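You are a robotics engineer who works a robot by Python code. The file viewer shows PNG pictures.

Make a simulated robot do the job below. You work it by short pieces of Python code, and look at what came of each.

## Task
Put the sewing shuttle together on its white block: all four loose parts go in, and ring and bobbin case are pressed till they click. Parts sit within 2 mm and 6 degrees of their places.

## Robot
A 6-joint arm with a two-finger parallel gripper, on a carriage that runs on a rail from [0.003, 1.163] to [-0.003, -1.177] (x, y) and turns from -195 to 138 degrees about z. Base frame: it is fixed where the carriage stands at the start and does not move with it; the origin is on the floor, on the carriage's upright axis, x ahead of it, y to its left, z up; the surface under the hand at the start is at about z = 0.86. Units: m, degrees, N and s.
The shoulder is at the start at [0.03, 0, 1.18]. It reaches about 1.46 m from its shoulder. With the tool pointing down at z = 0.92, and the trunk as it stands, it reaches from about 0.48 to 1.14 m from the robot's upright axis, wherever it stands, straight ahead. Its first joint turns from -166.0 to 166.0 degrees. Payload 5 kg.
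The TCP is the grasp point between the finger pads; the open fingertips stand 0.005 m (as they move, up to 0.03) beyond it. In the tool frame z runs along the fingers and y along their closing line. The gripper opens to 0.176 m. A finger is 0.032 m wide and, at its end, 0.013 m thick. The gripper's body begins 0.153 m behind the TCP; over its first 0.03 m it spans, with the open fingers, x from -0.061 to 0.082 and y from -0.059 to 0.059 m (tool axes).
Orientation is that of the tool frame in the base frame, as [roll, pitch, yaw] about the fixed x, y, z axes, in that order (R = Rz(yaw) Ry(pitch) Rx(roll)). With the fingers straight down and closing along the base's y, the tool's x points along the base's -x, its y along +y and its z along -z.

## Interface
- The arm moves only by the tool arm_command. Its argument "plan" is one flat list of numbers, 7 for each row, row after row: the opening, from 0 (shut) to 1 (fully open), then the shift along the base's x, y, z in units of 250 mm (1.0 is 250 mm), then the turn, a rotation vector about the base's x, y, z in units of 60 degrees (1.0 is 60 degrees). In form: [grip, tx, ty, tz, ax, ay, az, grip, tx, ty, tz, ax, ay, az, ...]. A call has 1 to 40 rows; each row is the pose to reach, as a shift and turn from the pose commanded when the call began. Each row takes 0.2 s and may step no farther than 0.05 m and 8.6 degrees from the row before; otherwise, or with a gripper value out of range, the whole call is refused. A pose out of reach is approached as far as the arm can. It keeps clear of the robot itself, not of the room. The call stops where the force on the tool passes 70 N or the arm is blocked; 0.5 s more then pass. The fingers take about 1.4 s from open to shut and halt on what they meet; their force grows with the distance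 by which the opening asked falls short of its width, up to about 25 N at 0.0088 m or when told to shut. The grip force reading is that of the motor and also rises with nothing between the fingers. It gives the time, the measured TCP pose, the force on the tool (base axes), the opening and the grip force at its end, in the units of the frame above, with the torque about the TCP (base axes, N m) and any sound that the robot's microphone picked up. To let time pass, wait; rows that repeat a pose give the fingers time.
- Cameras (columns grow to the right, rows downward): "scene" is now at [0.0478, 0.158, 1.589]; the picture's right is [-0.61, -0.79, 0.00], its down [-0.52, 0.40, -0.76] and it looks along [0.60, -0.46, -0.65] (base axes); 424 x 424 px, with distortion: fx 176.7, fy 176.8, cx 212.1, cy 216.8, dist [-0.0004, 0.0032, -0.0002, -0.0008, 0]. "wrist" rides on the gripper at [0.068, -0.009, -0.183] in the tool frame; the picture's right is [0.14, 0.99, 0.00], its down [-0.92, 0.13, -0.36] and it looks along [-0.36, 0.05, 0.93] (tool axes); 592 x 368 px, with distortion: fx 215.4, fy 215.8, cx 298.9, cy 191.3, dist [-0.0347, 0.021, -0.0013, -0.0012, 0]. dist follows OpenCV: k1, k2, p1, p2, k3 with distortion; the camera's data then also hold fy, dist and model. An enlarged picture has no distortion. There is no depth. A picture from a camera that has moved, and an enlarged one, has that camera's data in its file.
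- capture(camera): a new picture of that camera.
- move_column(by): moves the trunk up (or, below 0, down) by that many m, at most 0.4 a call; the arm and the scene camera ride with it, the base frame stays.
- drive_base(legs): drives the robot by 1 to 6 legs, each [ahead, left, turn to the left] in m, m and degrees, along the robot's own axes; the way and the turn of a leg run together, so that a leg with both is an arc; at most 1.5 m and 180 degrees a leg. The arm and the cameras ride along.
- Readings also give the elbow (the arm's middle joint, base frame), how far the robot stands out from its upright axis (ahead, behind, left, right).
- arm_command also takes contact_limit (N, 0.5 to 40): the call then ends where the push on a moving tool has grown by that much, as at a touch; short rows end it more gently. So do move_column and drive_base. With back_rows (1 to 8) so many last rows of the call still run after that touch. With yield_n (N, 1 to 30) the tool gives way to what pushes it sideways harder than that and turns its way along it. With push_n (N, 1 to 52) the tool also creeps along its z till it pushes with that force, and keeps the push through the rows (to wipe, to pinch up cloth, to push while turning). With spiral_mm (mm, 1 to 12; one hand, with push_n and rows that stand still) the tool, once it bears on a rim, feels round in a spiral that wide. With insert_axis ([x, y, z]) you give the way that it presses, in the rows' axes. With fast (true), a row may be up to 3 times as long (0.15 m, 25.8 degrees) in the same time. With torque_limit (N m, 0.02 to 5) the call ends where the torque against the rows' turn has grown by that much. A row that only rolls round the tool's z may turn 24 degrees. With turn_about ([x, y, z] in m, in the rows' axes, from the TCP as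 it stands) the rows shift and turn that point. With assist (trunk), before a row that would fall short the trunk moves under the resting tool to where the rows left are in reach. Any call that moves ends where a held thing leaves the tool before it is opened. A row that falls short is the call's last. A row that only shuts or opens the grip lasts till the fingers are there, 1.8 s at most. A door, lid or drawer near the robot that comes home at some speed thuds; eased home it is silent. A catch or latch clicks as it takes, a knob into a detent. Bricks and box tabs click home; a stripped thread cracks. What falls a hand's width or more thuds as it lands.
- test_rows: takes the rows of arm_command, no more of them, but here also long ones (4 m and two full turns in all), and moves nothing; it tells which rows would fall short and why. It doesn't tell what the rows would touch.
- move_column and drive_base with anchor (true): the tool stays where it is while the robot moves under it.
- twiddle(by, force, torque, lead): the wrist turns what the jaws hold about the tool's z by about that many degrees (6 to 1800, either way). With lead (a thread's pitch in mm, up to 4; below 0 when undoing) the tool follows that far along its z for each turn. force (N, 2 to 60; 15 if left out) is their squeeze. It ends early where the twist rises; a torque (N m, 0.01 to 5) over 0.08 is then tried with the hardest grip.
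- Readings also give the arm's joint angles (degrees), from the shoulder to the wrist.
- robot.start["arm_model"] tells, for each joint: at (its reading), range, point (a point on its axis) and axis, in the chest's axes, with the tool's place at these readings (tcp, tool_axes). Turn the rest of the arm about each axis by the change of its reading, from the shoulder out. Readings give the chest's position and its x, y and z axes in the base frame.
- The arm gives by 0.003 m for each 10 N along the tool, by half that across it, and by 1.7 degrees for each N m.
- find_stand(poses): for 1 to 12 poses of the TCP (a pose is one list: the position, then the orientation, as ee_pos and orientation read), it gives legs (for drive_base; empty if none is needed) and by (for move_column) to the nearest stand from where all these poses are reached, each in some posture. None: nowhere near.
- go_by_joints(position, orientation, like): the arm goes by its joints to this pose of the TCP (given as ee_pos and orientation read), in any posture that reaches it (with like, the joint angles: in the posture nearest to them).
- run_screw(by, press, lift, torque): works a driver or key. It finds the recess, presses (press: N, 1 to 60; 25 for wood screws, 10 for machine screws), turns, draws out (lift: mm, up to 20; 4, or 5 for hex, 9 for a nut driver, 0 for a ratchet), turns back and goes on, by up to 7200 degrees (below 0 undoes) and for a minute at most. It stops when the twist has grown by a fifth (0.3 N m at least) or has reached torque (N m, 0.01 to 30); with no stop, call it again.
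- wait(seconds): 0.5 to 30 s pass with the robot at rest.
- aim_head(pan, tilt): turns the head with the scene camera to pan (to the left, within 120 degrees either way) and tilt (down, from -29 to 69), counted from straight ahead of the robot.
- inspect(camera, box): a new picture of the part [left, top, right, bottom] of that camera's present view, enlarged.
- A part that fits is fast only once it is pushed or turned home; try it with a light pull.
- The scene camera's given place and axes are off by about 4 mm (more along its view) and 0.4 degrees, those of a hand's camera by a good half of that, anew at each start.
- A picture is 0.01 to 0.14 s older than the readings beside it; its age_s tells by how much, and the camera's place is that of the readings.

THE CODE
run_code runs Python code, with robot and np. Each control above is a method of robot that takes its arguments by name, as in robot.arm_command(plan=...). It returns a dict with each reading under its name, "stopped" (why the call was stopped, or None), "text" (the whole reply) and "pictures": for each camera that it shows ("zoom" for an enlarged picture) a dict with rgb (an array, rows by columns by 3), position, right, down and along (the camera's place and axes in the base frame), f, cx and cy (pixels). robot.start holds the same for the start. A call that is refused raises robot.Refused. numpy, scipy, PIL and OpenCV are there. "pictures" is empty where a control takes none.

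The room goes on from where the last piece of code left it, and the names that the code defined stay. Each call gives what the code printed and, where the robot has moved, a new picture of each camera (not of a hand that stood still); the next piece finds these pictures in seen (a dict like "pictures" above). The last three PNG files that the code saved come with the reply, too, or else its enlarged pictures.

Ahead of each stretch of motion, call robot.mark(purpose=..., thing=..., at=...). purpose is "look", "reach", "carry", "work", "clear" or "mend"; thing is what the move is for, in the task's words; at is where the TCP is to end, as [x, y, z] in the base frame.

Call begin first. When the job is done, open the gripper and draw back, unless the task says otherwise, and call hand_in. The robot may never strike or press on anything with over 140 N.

Request:
begin()

```text
The code runs in /workdir/runs/start0.
t: 0.0
ee_pos: [0.5244, -0.3051, 1.1852]
orientation: [180.0, -0.1, -180.0]
force: [0.5, 0.8, -0.3]
torque: [0.01, 0.0, 0.01]
width: 0.176
finger_force: 0.1
joint angles: [31.5, 14.0, 0.0, 117.8, 0.0, 48.1, -31.5]
elbow: [0.2017, -0.1068, 1.7983]
trunk travel left (down, up): [-0.147, 0.203]
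robot x, y, heading: [-0.0001, 0.0011, -0.1]
stands out: [0.597, 0.247, 1.393, 1.408]
chest position: [-0.0005, -0.0008, 1.1793]
chest axes: [[1.0, 0.0, 0.0], [0.0, 1.0, 0.0], [0.0, 0.0, 1.0]]
head pan, tilt: [-37.5, 40.8]
at 0 s; pictures: scene, wrist
```

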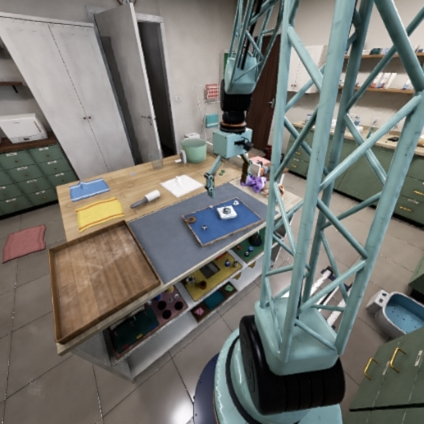

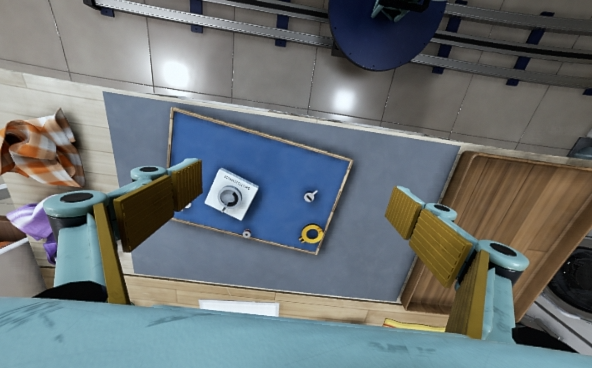

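```python
print(robot.start.keys())
print(robot.start['arm_model'])
for k,v in robot.start['pictures'].items():
    print(k,{a:b for a,b in v.items() if a!='rgb'})
a=robot.inspect(camera='wrist',box=[160,100,360,260])
b=robot.inspect(camera='wrist',box=[195,160,270,230])
c=robot.inspect(camera='scene',box=[175,185,270,255])
print(a['text'],{k:v for k,v in a['pictures']['zoom'].items() if k!='rgb'},a['pictures']['zoom']['rgb'].shape)
```

```text
dict_keys(['stopped', 'text', 't', 'ee_pos', 'orientation', 'force', 'torque', 'width', 'finger_force', 'joint angles', 'elbow', 'trunk travel left (down, up)', 'robot x, y, heading', 'stands out', 'chest position', 'chest axes', 'head pan, tilt', 'pictures', 'arm_model'])
{'at': [31.51, 14.03, 0.0, 117.84, 0.0, 48.12, -31.51], 'range': [[-164.0, 164.0], [-84.0, 118.0], [0.0, 0.0], [2.0, 147.0], [-164.0, 164.0], [-115.0, 115.0], [-172.0, 172.0]], 'point': [[0.03, 0.0, -0.178], [0.03, 0.0, 0.0], [0.0703, -0.0247, 0.1891], [0.2015, -0.1051, 0.6193], [0.3227, -0.1794, 0.5523], [0.5257, -0.3039, 0.3388], [0.5257, -0.3039, 0.2688]], 'axis': [[0.0, 0.0, -1.0], [0.5226, 0.8526, 0.0], [0.0, 0.0, 0.0], [0.5226, 0.8526, 0.0], [0.6348, -0.3891, -0.6675], [0.5226, 0.8526, 0.0], [0.0, 0.0, -1.0]], 'slides': [False, False, False, False, False, False, False], 'tcp': [0.5257, -0.3039, 0.0058], 'tool_axes': [[-1.0, -0.0001, 0.0], [-0.0001, 1.0, 0.0], [0.0, 0.0, -1.0]]}
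scene {'position': array([0.0478, 0.158 , 1.589 ]), 'right': array([-0.6085, -0.7935,  0.    ]), 'down': array([-0.5181,  0.3973, -0.7575]), 'along': array([ 0.6011, -0.4609, -0.6528]), 'f': 176.7, 'cx': 212.1, 'cy': 216.8, 'fy': 176.8, 'dist': array([-0.0004,  0.0032, -0.0002, -0.0008,  0.    ]), 'model': 'radial', 'age_s': 0.12}
wrist {'position': array([ 0.4587, -0.3154,  1.3705]), 'right': array([-1.379e-01,  9.905e-01,  8.000e-04]), 'down': array([0.9235, 0.1283, 0.3616]), 'along': array([ 0.358 ,  0.0506, -0.9323]), 'f': 215.4, 'cx': 298.9, 'cy': 191.3, 'fy': 215.8, 'dist': array([-0.0347,  0.021 , -0.0013, -0.0012,  0.    ]), 'model': 'radial', 'age_s': 0.102}
2.31 times; it has an f, cx and cy of its own {'position': array([ 0.4587, -0.3154,  1.3705]), 'right': array([-1.379e-01,  9.905e-01,  8.000e-04]), 'down': array([0.9235, 0.1283, 0.3616]), 'along': array([ 0.358 ,  0.0506, -0.9323]), 'f': 497.7, 'cx': 387.0, 'cy': 212.5, 'age_s': 0.102} (373, 592, 3)
at 0 s; pictures: 002_zoom.png, 003_zoom.png, 004_zoom.png
```

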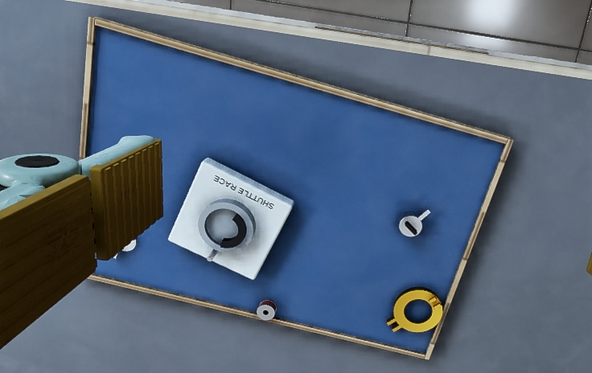

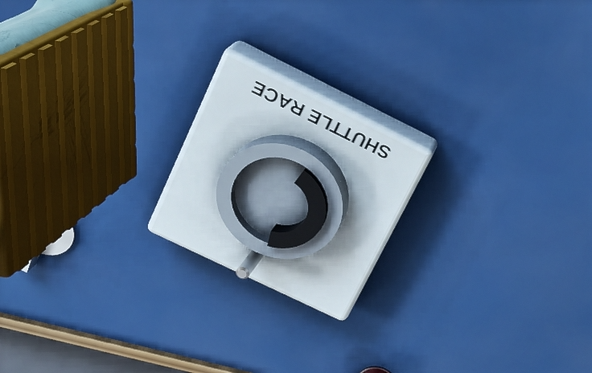

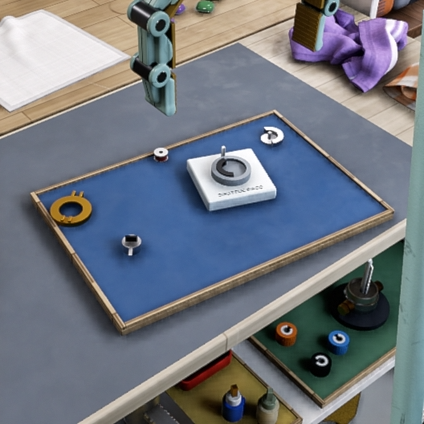

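```python
from PIL import Image
import cv2
def zoom(cam,cx,cy,w,h=None):
    if h is None: h = w if cam=='scene' else w*368/592
    r=robot.inspect(camera=cam,box=[cx-w/2,cy-h/2,cx+w/2,cy+h/2])
    return r['pictures']['zoom']
def save(p,name,scale=1):
    im=p['rgb'] if isinstance(p,dict) else p
    im=np.asarray(im).astype(np.uint8)
    if scale!=1: im=cv2.resize(im,None,fx=scale,fy=scale,interpolation=cv2.INTER_CUBIC)
    Image.fromarray(im).save(name)
S={}
S['ring']=zoom('scene',190.5,219,24)
S['case']=zoom('scene',204.5,227.5,20)
S['race']=zoom('scene',227,212,28)
S['hook']=zoom('scene',236,202.5,16)
S['bob']=zoom('scene',211,207,16)
save(np.hstack([S['ring']['rgb'],S['case']['rgb'],S['bob']['rgb']]),'a.png')
save(np.hstack([S['race']['rgb'],S['hook']['rgb']]),'b.png',1.5)
W={}
W['ring']=zoom('wrist',311,235,48)
W['case']=zoom('wrist',311,196,40)
W['race']=zoom('wrist',231,198,64)
W['bob']=zoom('wrist',247,234,40)
save(np.vstack([np.hstack([W['ring']['rgb'][:360],W['case']['rgb'][:360]]),np.hstack([W['race']['rgb'][:360],W['bob']['rgb'][:360]])]),'c.png')
for k in S: print(k,S[k]['f'],S[k]['rgb'].shape)
for k in W: print(k,W[k]['f'],W[k]['rgb'].shape)
```

```text
ring 2767.9 (424, 424, 3)
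case 2767.9 (424, 424, 3)
race 2678.6 (424, 424, 3)
hook 2767.9 (424, 424, 3)
bob 2767.9 (424, 424, 3)
ring 2644.6 (373, 592, 3)
case 3181.3 (373, 592, 3)
race 1974.8 (373, 592, 3)
bob 3161.4 (373, 592, 3)
at 0 s; pictures: a.png, b.png, c.png
```

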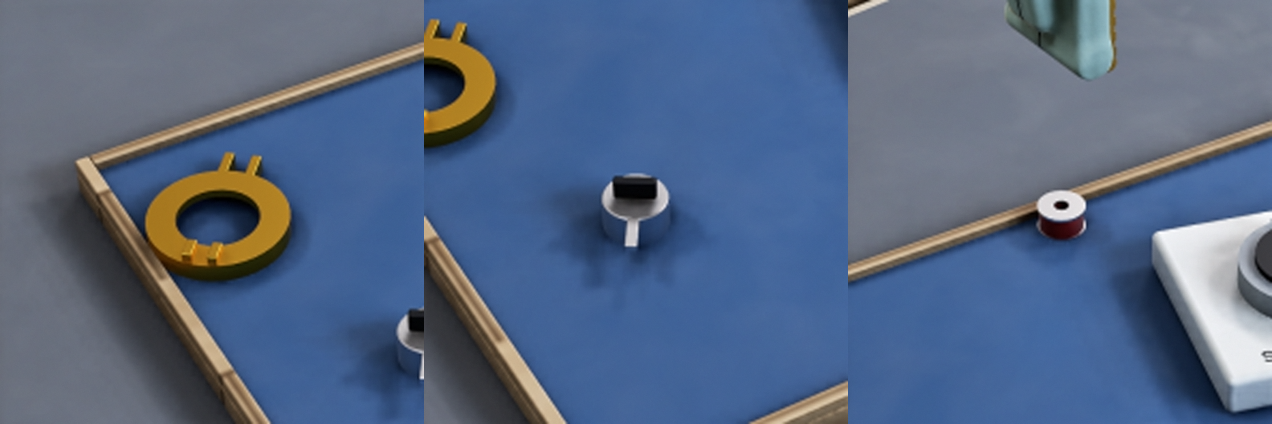

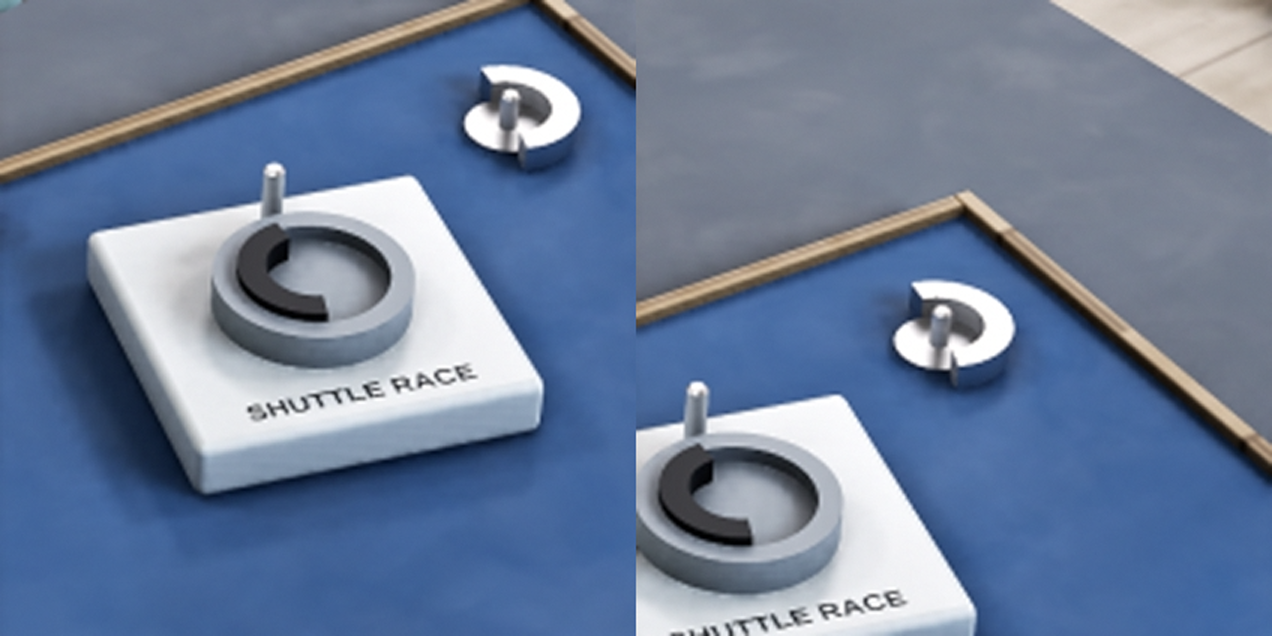

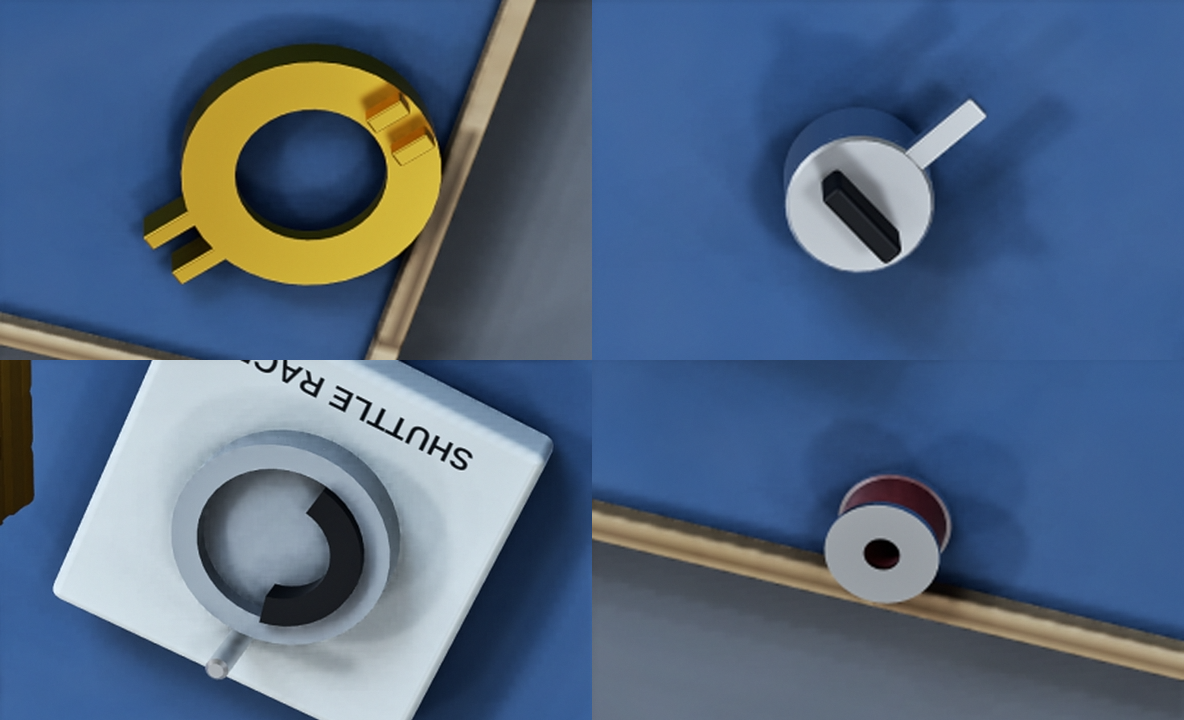

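```python
from scipy.spatial.transform import Rotation as Rot
from scipy.optimize import least_squares
def ray(p,u,v):
    d=p['along']+p['right']*(u-p['cx'])/p['f']+p['down']*(v-p['cy'])/p.get('fy',p['f'])
    return np.array(p['position']),d/np.linalg.norm(d)
def onz(p,u,v,z):
    o,d=ray(p,u,v); return o+d*(z-o[2])/d[2]
def proj(p,X):
    X=np.atleast_2d(X)-p['position']
    z=X@p['along']; x=X@p['right']/z; y=X@p['down']/z
    if 'dist' in p:
        k1,k2,p1,p2,k3=p['dist']; r2=x*x+y*y; g=1+k1*r2+k2*r2**2
        x,y=x*g+2*p1*x*y+p2*(r2+2*x*x),y*g+p1*(r2+2*y*y)+2*p2*x*y
    return np.stack([p['cx']+p['f']*x,p['cy']+p.get('fy',p['f'])*y],1)
def tri(*obs):
    A=np.zeros((3,3));b=np.zeros(3);rs=[ray(*o) for o in obs]
    for o,d in rs:
        M=np.eye(3)-np.outer(d,d);A+=M;b+=M@o
    X=np.linalg.solve(A,b)
    return X,[round(float(np.linalg.norm(np.cross(X-o,d))*1000),2) for o,d in rs]
np.set_printoptions(precision=4,suppress=True,linewidth=150)
print('bob top',tri((S['bob'],1061-848,205),(W['bob'],882-592,553-360)))
print('ring top',tri((S['ring'],218,217),(W['ring'],311,174)))
print('case finger tip',tri((S['case'],631-424,246),(W['case'],978-592,107)))
print('pin top',tri((S['race'],274/1.5,167/1.5),(W['race'],217,669-360)))
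print('race top',tri((S['race'],313/1.5,276/1.5),(W['race'],280,544-360)))
print('block corner',tri((S['race'],197/1.5,458/1.5),(W['race'],549,456-360)))
print('block corner',tri((S['race'],414/1.5,177/1.5),(W['race'],54,591-360)))
print('hook',onz(S['hook'],(942-636)/1.5,310/1.5,0.885))
```

```text
bob top (array([ 0.7994, -0.4116,  0.8657]), [1.88, 1.88])
ring top (array([ 0.772 , -0.2341,  0.8665]), [1.16, 1.16])
case finger tip (array([ 0.6429, -0.2431,  0.8735]), [1.53, 1.53])
pin top (array([ 0.7209, -0.467 ,  0.8974]), [2.65, 2.65])
race top (array([ 0.6884, -0.4547,  0.8844]), [2.91, 2.91])
block corner (array([ 0.6574, -0.3868,  0.8741]), [2.81, 2.81])
block corner (array([ 0.7167, -0.5196,  0.8723]), [2.9, 2.9])
hook [ 0.7201 -0.5566  0.885 ]
at 0 s; pictures: none, as the robot has not moved
```

```python
def circ(p,pts,z):
    P=np.array([onz(p,u,v,z)[:2] for u,v in pts])
    r=least_squares(lambda q:np.linalg.norm(P-q[:2],axis=1)-q[2],[*P.mean(0),0.02])
    return r.x
def ang(a,c): return np.degrees(np.arctan2(a[1]-c[1],a[0]-c[0]))
w=W['race'];z=0.885
ro=circ(w,[(172,180),(280,85),(390,190),(285,284)],z);ri=circ(w,[(197,180),(280,109),(364,190),(285,261)],z)
print(ro,ri)
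for uv in [(326,131),(308,151),(266,237),(260,263)]:
    X=onz(w,*uv,z+0.002);print(X,ang(X,ro),np.linalg.norm(X[:2]-ro[:2]))
print('ring',circ(W['ring'],[(182,175),(312,62),(441,175),(308,285)],0.867),circ(W['ring'],[(235,175),(312,110),(387,175),(308,240)],0.867))
print('bob',circ(W['bob'],[(825-592,192),(882-592,505-360),(939-592,192),(882-592,603-360)],0.868),circ(W['bob'],[(864-592,193),(882-592,538-360),(900-592,193),(882-592,569-360)],0.868))
print('case',circ(W['case'],[(786-592,205),(860-592,137),(934-592,205),(860-592,272)],0.874))
W['hook']=zoom('wrist',188,205,40)
save(W['hook'],'a.png',1.5)
save(S['hook']['rgb'][170:275,155:270],'b.png',8)
save(S['race']['rgb'][95:260,125:290],'c.png',6)
```

```text
[ 0.6862 -0.4557  0.0289] [ 0.6861 -0.4559  0.0221]
[ 0.6678 -0.4438  0.887 ] 147.2119120041053 0.021959906073489088
[ 0.6741 -0.4484  0.887 ] 148.71363595739552 0.01416799601799791
[ 0.7007 -0.4589  0.887 ] -12.240694730249263 0.014822894660944039
[ 0.7087 -0.4603  0.887 ] -11.572587438345737 0.022924905212968753
ring [ 0.7708 -0.2346  0.0287] [ 0.7709 -0.2347  0.0168]
bob [ 0.7962 -0.4118  0.0106] [ 0.796  -0.4119  0.0033]
case [ 0.6616 -0.2608  0.0125]
at 0 s; pictures: a.png, b.png, c.png
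```

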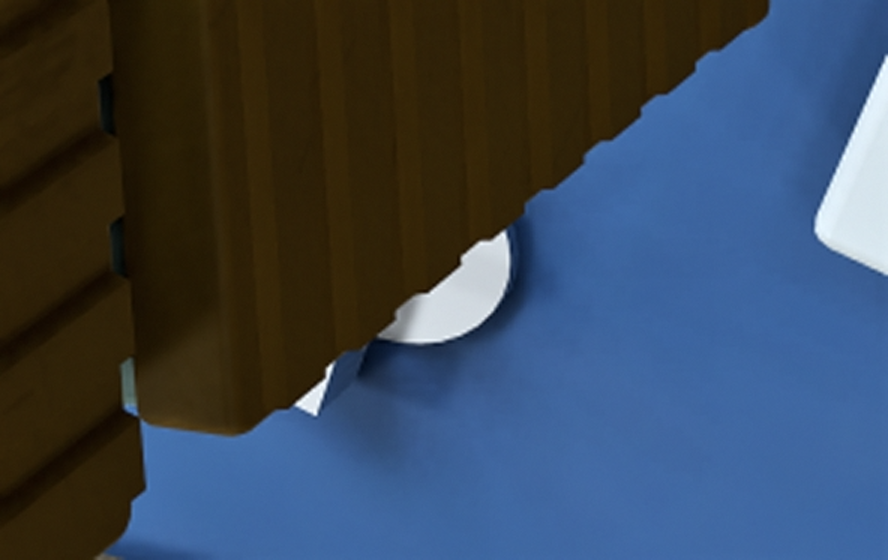

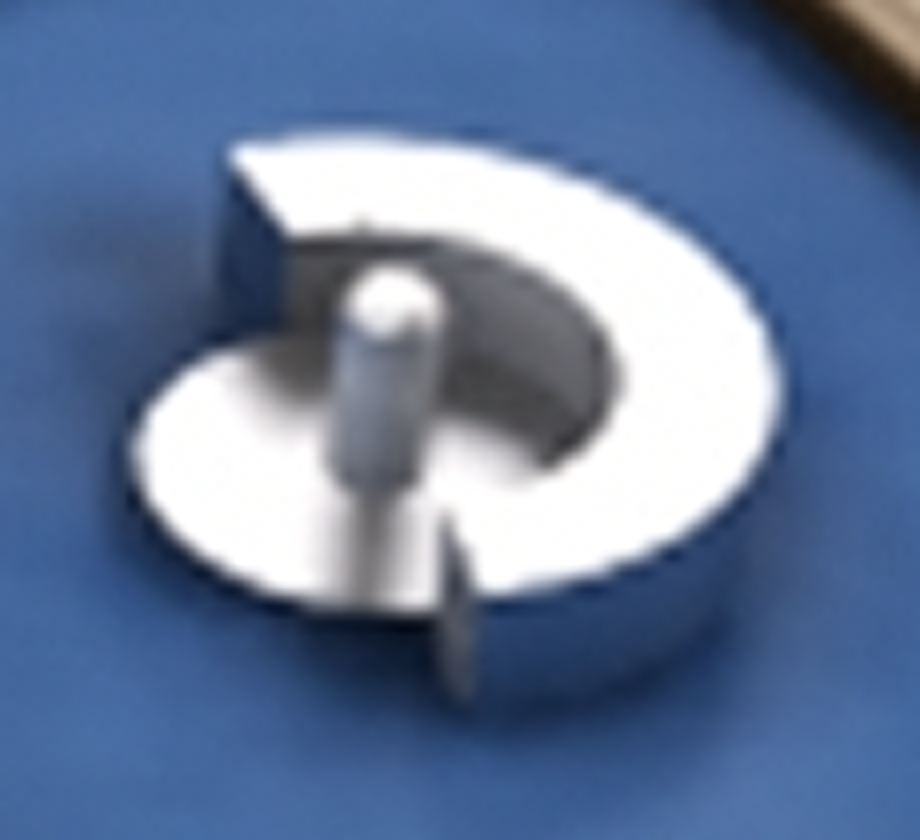

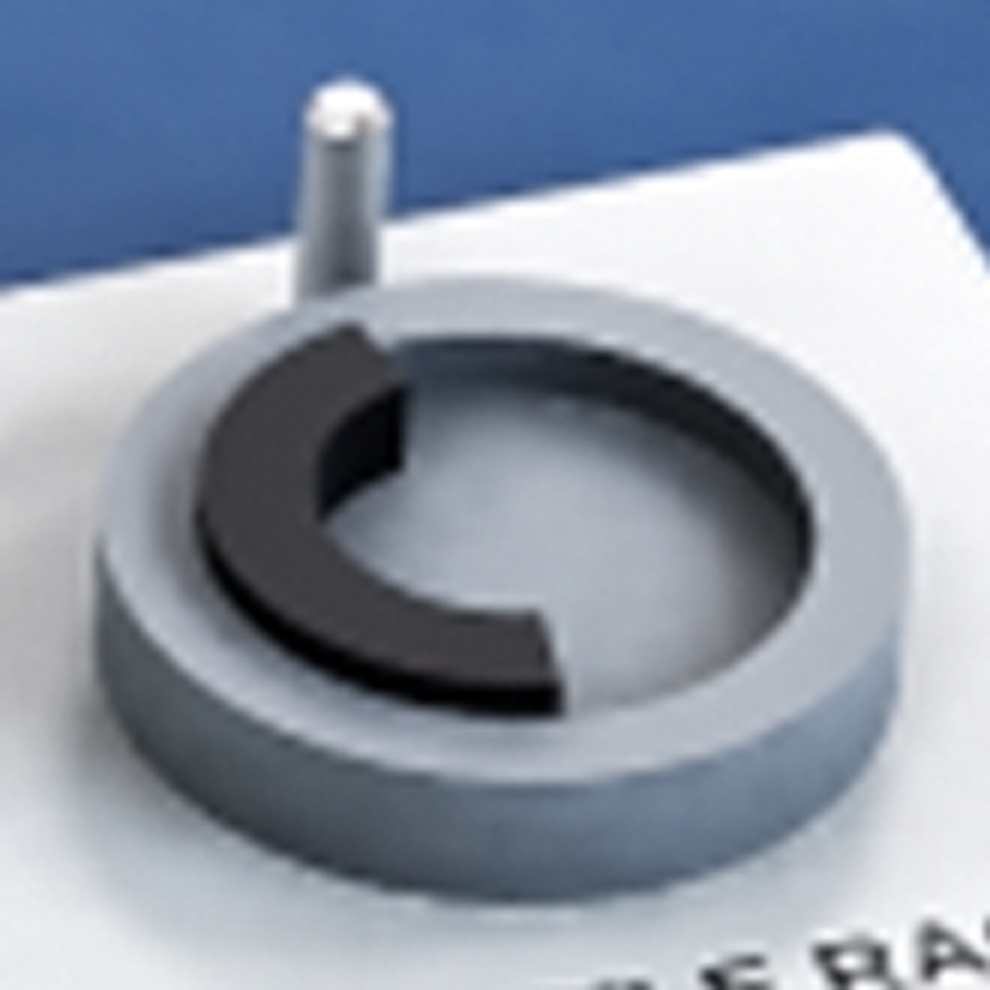

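```python
s=S['hook']
f=lambda u,v:(155+u/8-0.44,170+v/8-0.44)
print(tri((s,*f(230,150)),(W['hook'],316/1.5,415/1.5)))
z=0.865
c=circ(s,[f(230,150),f(380,130),f(600,185),f(778,385),f(680,540),f(475,603)],z);print(c)
for uv in [(230,150),(285,235),(445,505),(475,605)]:
    X=onz(s,*f(*uv),z);print(X,ang(X,c),np.linalg.norm(X[:2]-c[:2]))
for zz in [0.855,0.857,0.87,0.875]:
    print(zz,(proj(s,[c[0],c[1],zz])-[155,170]+0.44)*8)
print(onz(W['hook'],316/1.5,415/1.5,z))
print(ang(onz(W['race'],217,309,0.899),ro),np.linalg.norm(onz(W['race'],217,309,0.899)[:2]-ro[:2]))
rc=[0.7708,-0.2346]
for uv in [(149,241),(178,277)]: X=onz(W['ring'],*uv,0.867);print(X,ang(X,rc),np.linalg.norm(X[:2]-rc))
print('case finger',ang(onz(W['case'],978-592,107,0.874),[0.6616,-0.2608]))
print('rim',onz(W['ring'],503,0,0.865),onz(W['ring'],368,358,0.865))
```

```text
(array([ 0.755 , -0.5837,  0.8622]), [3.21, 3.21])
[ 0.7349 -0.572   0.0218]
[ 0.755  -0.5792  0.865 ] -19.633315967074907 0.021358695921765047
[ 0.7472 -0.5761  0.865 ] -18.336946442633813 0.012966778961468492
[ 0.7234 -0.5658  0.865 ] 151.68192924240466 0.013064396646864583
[ 0.7157 -0.5608  0.865 ] 149.7250774784194 0.022190444654836498
0.855 [[366.9983 509.981 ]]
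0.857 [[370.0878 480.9219]]
0.87 [[390.3308 290.5204]]
0.875 [[398.1919 216.5812]]
[ 0.7507 -0.5841  0.865 ]
-21.030225331507626 0.033635316779755495
[ 0.7926 -0.2678  0.867 ] -56.751130104437166 0.03975475088883869
[ 0.8011 -0.2601  0.867 ] -40.030941785535184 0.039598421819734844
case finger 140.39769586342013
rim [ 0.7228 -0.2003  0.865 ] [ 0.8182 -0.2137  0.865 ]
at 0 s; pictures: none, as the robot has not moved
```

```python
import time,pickle
def tiles(nx=4,ny=3,box=(20,10,572,300)):
    out=[];w=(box[2]-box[0])/nx;h=(box[3]-box[1])/ny
    for j in range(ny):
        for i in range(nx):
            out.append(robot.inspect(camera='wrist',box=[box[0]+i*w,box[1]+j*h,box[0]+(i+1)*w,box[1]+(j+1)*h])['pictures']['zoom'])
    return out
cur=robot.start
V=[dict(st={k:v for k,v in cur.items() if k!='pictures'},z=dict(W),tiles=tiles())]
V[0]['z']['block']=zoom('wrist',232,194,98)
def Rof(st): return Rot.from_euler('xyz',st['orientation'],degrees=True)
def Rdown(yaw): return Rot.from_euler('xyz',[180,0,180+yaw],degrees=True)
grip=1.0
def show(r):
    print({k:r[k] for k in r if k in('t','stopped','ee_pos','orientation','force','torque','width','finger_force','joint angles','sound')})
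    ex=[l for l in r['text'].split('\n') if l.split(':')[0] not in robot.start]
    if ex: print(ex)
def plan_to(pts,R=None,width=None,v=0.04,wmax=7.5,gspan=(0,1),rspan=(0,1),nmin=2):
    # smooth path from the measured pose through pts (corners rounded), eased at both ends
    p0=np.array(cur['ee_pos']);P=np.vstack([p0,np.atleast_2d(pts)])
    for _ in range(4):
        if len(P)>2:
            Q=[P[0]]
            for i in range(len(P)-1):
                if i>0:Q.append(.75*P[i]+.25*P[i+1])
                if i<len(P)-2:Q.append(.25*P[i]+.75*P[i+1])
            P=np.array(Q+[P[-1]])
    L=np.r_[0,np.cumsum(np.linalg.norm(np.diff(P,axis=0),axis=1))]
    rv=np.zeros(3) if R is None else (R*Rof(cur).inv()).as_rotvec(degrees=True)
    g1=grip if width is None else width/0.176
    ease=lambda t:(lambda u:u*u*(3-2*u))(np.clip(t,0,1))
    n=int(max(nmin,np.ceil(1.5*L[-1]/v),np.ceil(1.5*np.linalg.norm(rv)/wmax/(rspan[1]-rspan[0]))))
    rows=[]
    for i in range(1,n+1):
        t=i/n;s=ease(t)*L[-1]
        p=np.array([np.interp(s,L,P[:,k]) for k in range(3)])
        g=grip+(g1-grip)*np.clip((t-gspan[0])/(gspan[1]-gspan[0]),0,1)
        rows.append([g,*((p-p0)/0.25),*(rv*ease((t-rspan[0])/(rspan[1]-rspan[0]))/60)])
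    return np.array(rows)
def run(rows,**kw):
    global cur,grip
    rows=np.atleast_2d(rows)
    cur=robot.arm_command(plan=[float(x) for x in rows.ravel()],**kw);grip=float(rows[-1][0]);show(cur);return cur
def zat(X,w=98):
    p=robot.capture(camera='wrist')['pictures']['wrist'];u,v=proj(p,X)[0];return zoom('wrist',u,v,w)
def view(**things):
    d=dict(st={k:v for k,v in cur.items() if k!='pictures'},z={k:zat(*a) for k,a in things.items()},tiles=tiles());V.append(d);return d['z']
tgt=[0.731,-0.577,0.945]
rows=plan_to([[0.71,-0.55,1.03],tgt],Rdown(-10),0.026,gspan=(0.1,0.85))
print(len(rows),robot.test_rows(plan=[float(x) for x in rows.ravel()])['text'])
robot.mark(purpose='reach',thing='shuttle hook',at=[0.731,-0.577,0.897])
run(rows)
Z=view(hook=([0.731,-0.577,0.865],98),race=([0.686,-0.456,0.885],110),block=([0.686,-0.456,0.875],170),tips=([0.731,-0.577,0.92],110),bob=([0.796,-0.412,0.865],70))
save(Z['hook'],'a.png',2);save(Z['race'],'b.png',2);save(Z['tips'],'c.png',2)
```

```text
17 every row is in reach
{'stopped': None, 't': 3.9, 'ee_pos': [0.7323, -0.5774, 0.9462], 'orientation': [179.9, 0.0, 170.1], 'force': [-0.1, 0.2, -0.4], 'torque': [0.02, -0.02, 0.02], 'width': 0.0254, 'finger_force': 0.0, 'joint angles': [39.5, 50.3, 0.0, 81.6, 0.2, 48.2, -29.8]}
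["joints allow a turn about the tool's z of: [200.0, -140.0]"]
at 4 s; pictures: scene, wrist, a.png, b.png, c.png
```

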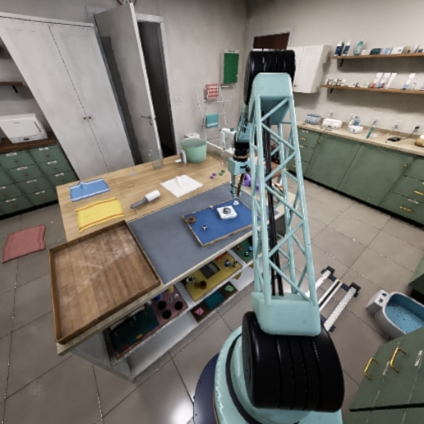

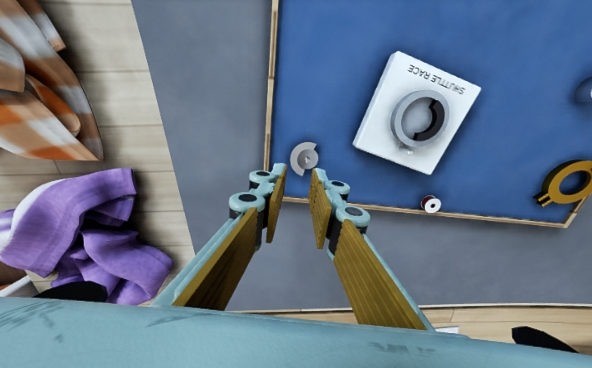

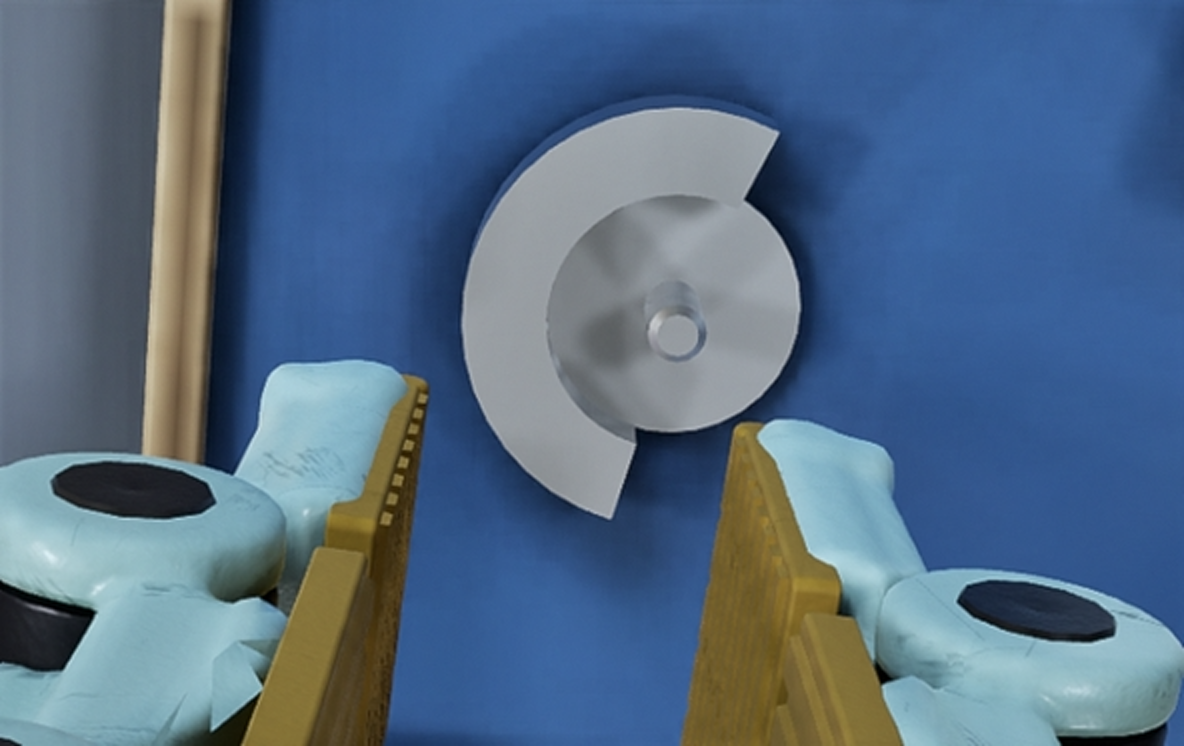

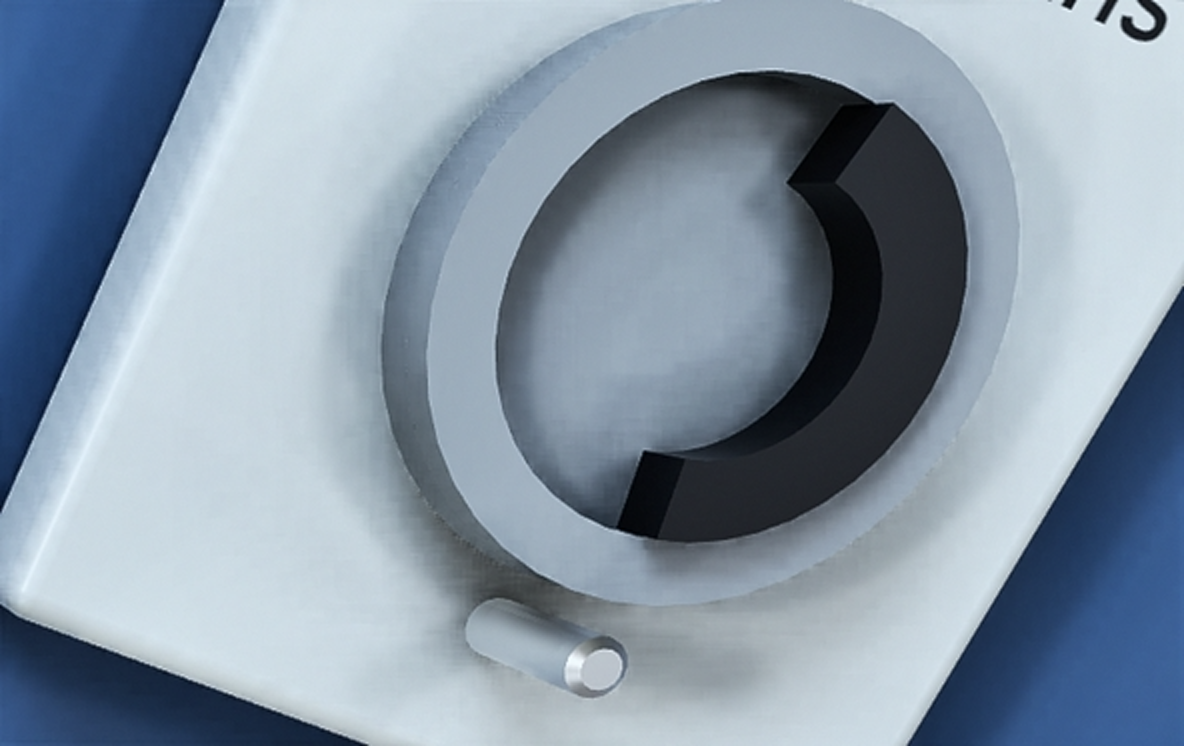

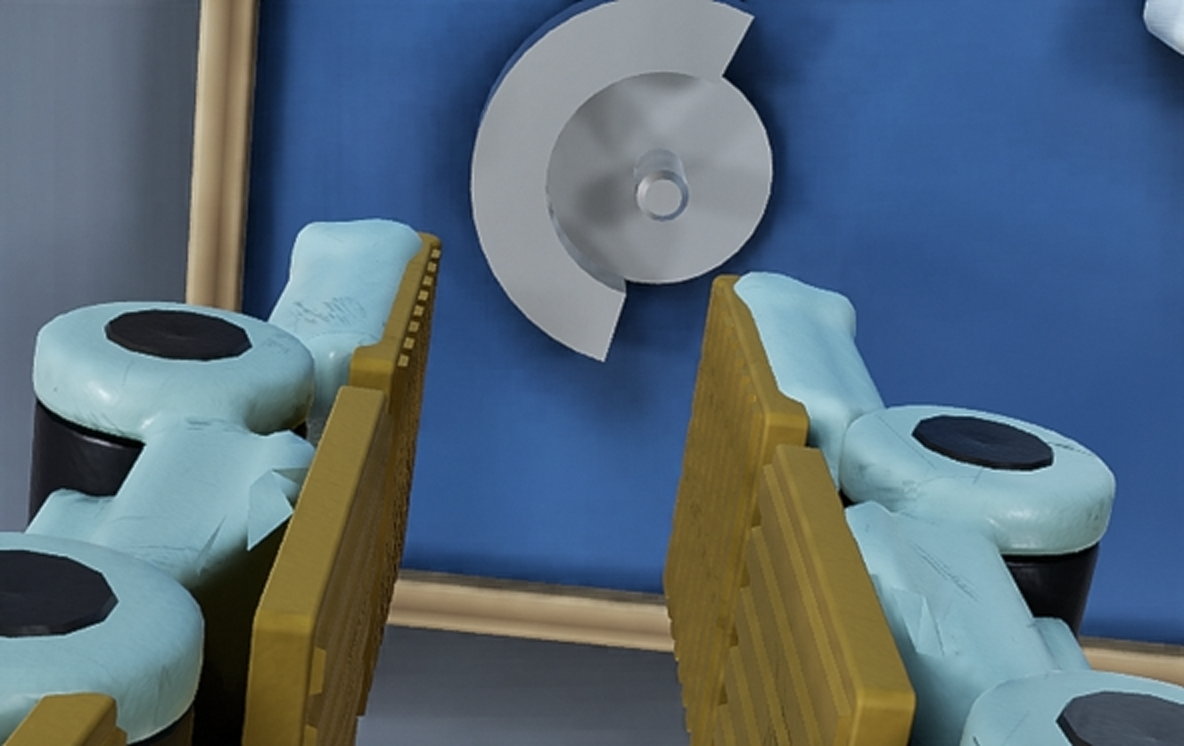

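```python
h=lambda u,v,s=2:((u+0.5)/s-0.5,(v+0.5)/s-0.5)
Z['race2']=zat([0.686,-0.456,0.882],135);Z['ring']=zat([0.771,-0.24,0.865],90)
def totool(st,X): return Rof(st).inv().apply(np.array(X)-st['ee_pos'])
for v in V:
    p=v['z']['race'];print('cam in tool',totool(v['st'],p['position']),Rof(v['st']).inv().apply([p['right'],p['down'],p['along']]).ravel())
p=Z['tips']
for uv in [(441,237),(713,276),(663,583)]:
    o,d=ray(p,*h(*uv));o=totool(cur,o);d=Rof(cur).inv().apply(d)
    print([o+d*(z-o[2])/d[2] for z in(0.02,0.025,0.03)])
r0=V[0]['z']['race'];r1=Z['race']
for a,b in [((326,131),(892,102)),((308,151),(835,183)),((266,237),(684,459)),((260,263),(659,539)),((217,309),(601,669))]:
    print(tri((r0,*a),(r1,*h(*b))))
print(tri((V[0]['z']['hook'],*h(316,415,1.5)),(Z['hook'],*h(612,519))))
Sc=zoom('scene',236,196,36)
save(Sc,'a.png',2);save(Z['bob'],'b.png',1.5);save(Z['ring'],'c.png',1.5)
```

```text
Traceback (most recent call last):
  File "code7", line 2, in <module>
    Z['race2']=zat([0.686,-0.456,0.882],135);Z['ring']=zat([0.771,-0.24,0.865],90)
                                                       ~~~^^^^^^^^^^^^^^^^^^^^^^^^
  File "code6", line 45, in zat
    p=robot.capture(camera='wrist')['pictures']['wrist'];u,v=proj(p,X)[0];return zoom('wrist',u,v,w)
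                                                                                 ~~~~^^^^^^^^^^^^^^^
  File "code2", line 5, in zoom
    r=robot.inspect(camera=cam,box=[cx-w/2,cy-h/2,cx+w/2,cy+h/2])
Refused: 601.7156019901248 is not a number from 0 to 592
at 4 s; pictures: 054_zoom.png
```

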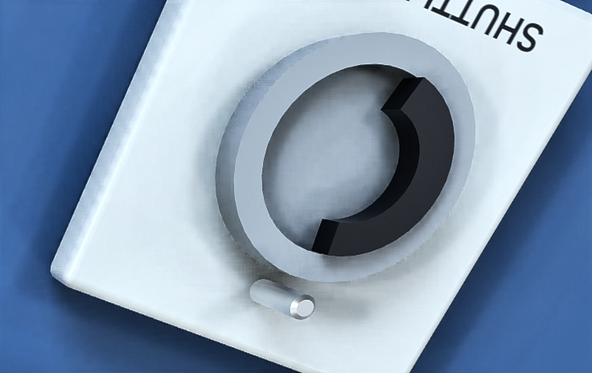

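```python
def zat(X,w=98):
    p=robot.capture(camera='wrist')['pictures']['wrist'];u,v=proj(p,X)[0];hh=w*368/592
    return zoom('wrist',float(np.clip(u,w/2+.01,591.99-w/2)),float(np.clip(v,hh/2+.01,367.99-hh/2)),w)
Z['ring']=zat([0.771,-0.24,0.865],90)
def totool(st,X): return Rof(st).inv().apply(np.array(X)-st['ee_pos'])
for v in V:
    p=v['z']['race'];print('cam in tool',totool(v['st'],p['position']),Rof(v['st']).inv().apply([p['right'],p['down'],p['along']]).ravel())
p=Z['tips']
for uv in [(441,237),(713,276),(663,583)]:
    o,d=ray(p,*h(*uv));o=totool(cur,o);d=Rof(cur).inv().apply(d)
    print([o+d*(z-o[2])/d[2] for z in(0.02,0.025,0.03)])
r0=V[0]['z']['race'];r1=Z['race']
for a,b in [((326,131),(892,102)),((308,151),(835,183)),((266,237),(684,459)),((260,263),(659,539)),((217,309),(601,669))]:
    print(tri((r0,*a),(r1,*h(*b))))
print(tri((V[0]['z']['hook'],*h(316,415,1.5)),(Z['hook'],*h(612,519))))
Sc=zoom('scene',236,196,36)
save(Sc,'a.png',2);save(Z['bob'],'b.png',1.5);save(Z['ring'],'c.png',1.5)
```

```text
cam in tool [ 0.066  -0.0103 -0.1852] [ 0.1379  0.9905 -0.0006 -0.9229  0.1283 -0.3632 -0.3596  0.0506  0.9317]
cam in tool [ 0.0669 -0.0116 -0.1833] [ 0.1411  0.99    0.0007 -0.9223  0.1318 -0.3635 -0.36    0.0505  0.9316]
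[array([ 0.0142, -0.0156,  0.02  ]), array([ 0.0129, -0.0157,  0.025 ]), array([ 0.0116, -0.0158,  0.03  ])]
[array([0.0141, 0.0093, 0.02  ]), array([0.0128, 0.0098, 0.025 ]), array([0.0115, 0.0103, 0.03  ])]
[array([-0.0164,  0.0095,  0.02  ]), array([-0.0185,  0.0101,  0.025 ]), array([-0.0205,  0.0106,  0.03  ])]
(array([ 0.6613, -0.44  ,  0.9016]), [0.18, 0.18])
(array([ 0.6678, -0.4442,  0.9017]), [0.23, 0.23])
(array([ 0.6927, -0.4543,  0.9026]), [0.14, 0.14])
(array([ 0.7003, -0.4556,  0.9029]), [0.13, 0.13])
(array([ 0.711 , -0.4638,  0.9113]), [0.13, 0.13])
(array([ 0.7417, -0.5755,  0.881 ]), [0.22, 0.22])
at 4 s; pictures: a.png, b.png, c.png
```

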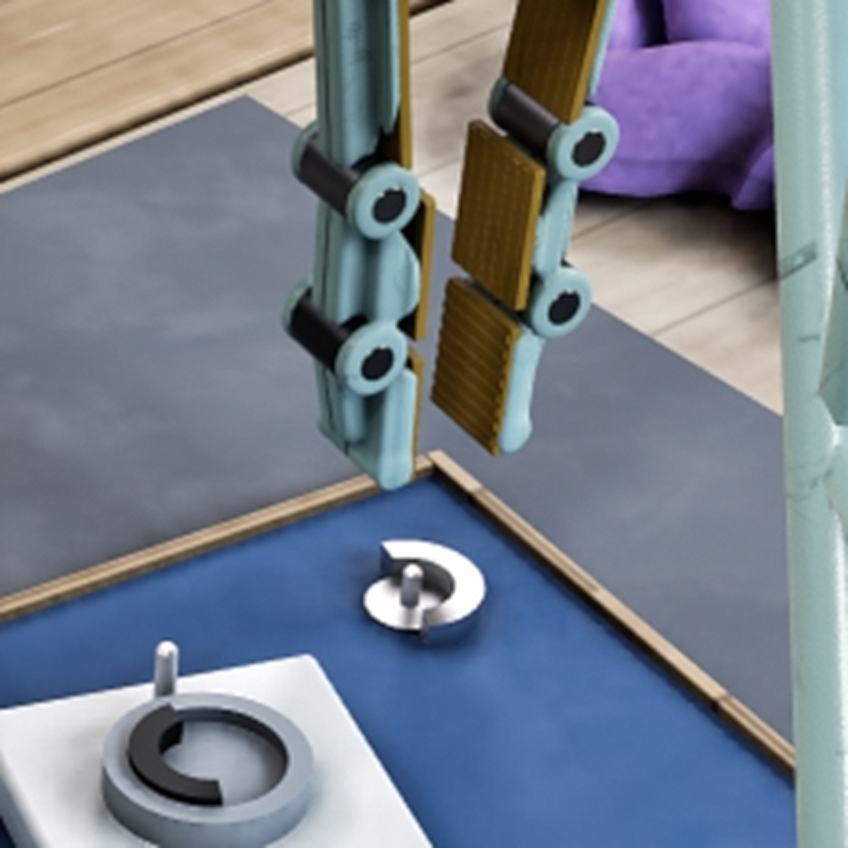

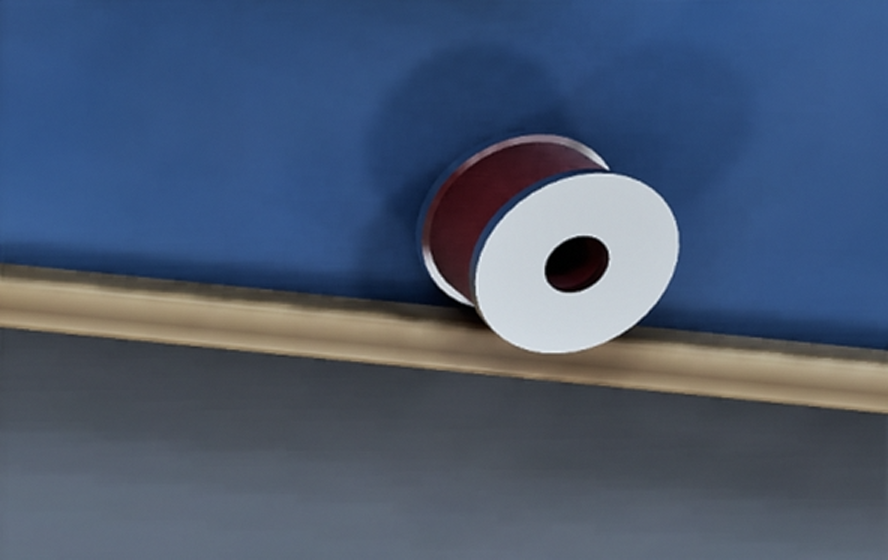

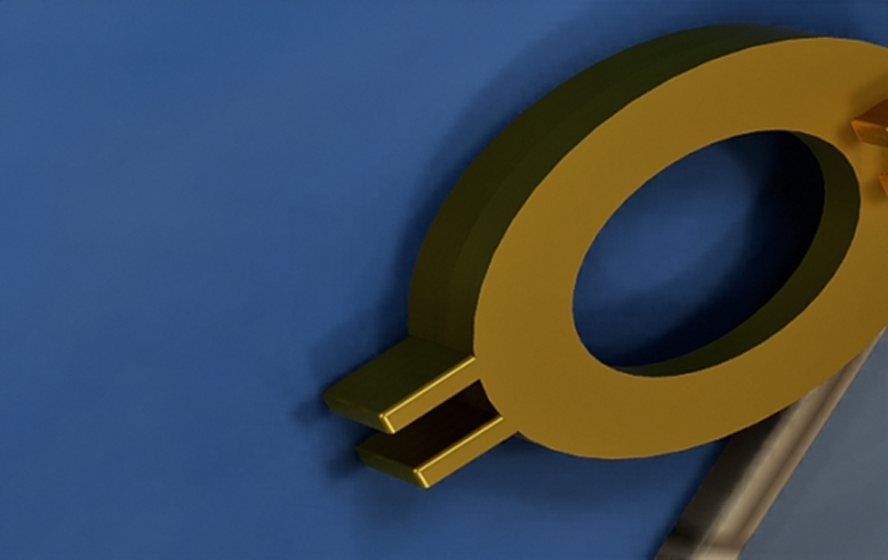

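```python
def Rc(p):
    M=np.stack([p['right'],p['down'],p['along']],1);return Rot.from_matrix(M)
sift=cv2.SIFT_create(contrastThreshold=0.015)
def feats(v):
    if 'ft' in v: return v['ft']
    N=[];D=[]
    for p in v['tiles']+[v['z'][k] for k in v['z'] if k=='block']:
        g=cv2.cvtColor(np.asarray(p['rgb']).astype(np.uint8),cv2.COLOR_RGB2GRAY)
        k,d=sift.detectAndCompute(g,None)
        if d is None: continue
        N+=[((a.pt[0]-p['cx'])/p['f'],(a.pt[1]-p['cy'])/p['f']) for a in k];D.append(d)
    v['ft']=(np.array(N),np.vstack(D));return v['ft']
def ortho(v,z,x0=0.50,x1=1.05,y0=-0.95,y1=0.05,res=0.0005,pose=None):
    xs=np.arange(x0,x1,res);ys=np.arange(y0,y1,res);Y,X=np.meshgrid(ys,xs)
    P=np.stack([X.ravel(),Y.ravel(),np.full(X.size,z)],1);out=np.zeros(X.shape+(3,),np.uint8)
    for p in v['tiles']:
        uv=proj(p,P).reshape(X.shape+(2,)).astype(np.float32);H,Wd=p['rgb'].shape[:2]
        m=(uv[...,0]>1)&(uv[...,0]<Wd-2)&(uv[...,1]>1)&(uv[...,1]<H-2)
        out[m]=cv2.remap(np.asarray(p['rgb']).astype(np.uint8),uv[...,0],uv[...,1],cv2.INTER_LINEAR)[m]
    return out
o0=ortho(V[0],0.865);o1=ortho(V[1],0.865)
save(o0,'a.png',0.6);save(o1,'b.png',0.6);save((o0//2+o1//2),'c.png',0.7)
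for v in V: print(v['z']['race']['position'],v['st']['ee_pos'],v['st']['chest position'],v['st']['robot x, y, heading'],v['st']['elbow'])
print([robot.capture(camera='wrist')['pictures']['wrist']['position'] for i in range(3)])
print(robot.capture(camera='wrist')['text'])
```

```text
[ 0.4587 -0.3154  1.3705] [0.5244, -0.3051, 1.1852] [-0.0005, -0.0008, 1.1793] [-0.0001, 0.0011, -0.1] [0.2017, -0.1068, 1.7983]
[ 0.6644 -0.5776  1.1295] [0.7323, -0.5774, 0.9462] [-0.0004, -0.0009, 1.1793] [-0.0001, 0.0011, -0.1] [0.4372, -0.3373, 1.5587]
[array([ 0.6644, -0.5776,  1.1295]), array([ 0.6644, -0.5776,  1.1295]), array([ 0.6644, -0.5776,  1.1295])]
taken
at 4 s; pictures: a.png, b.png, c.png
```

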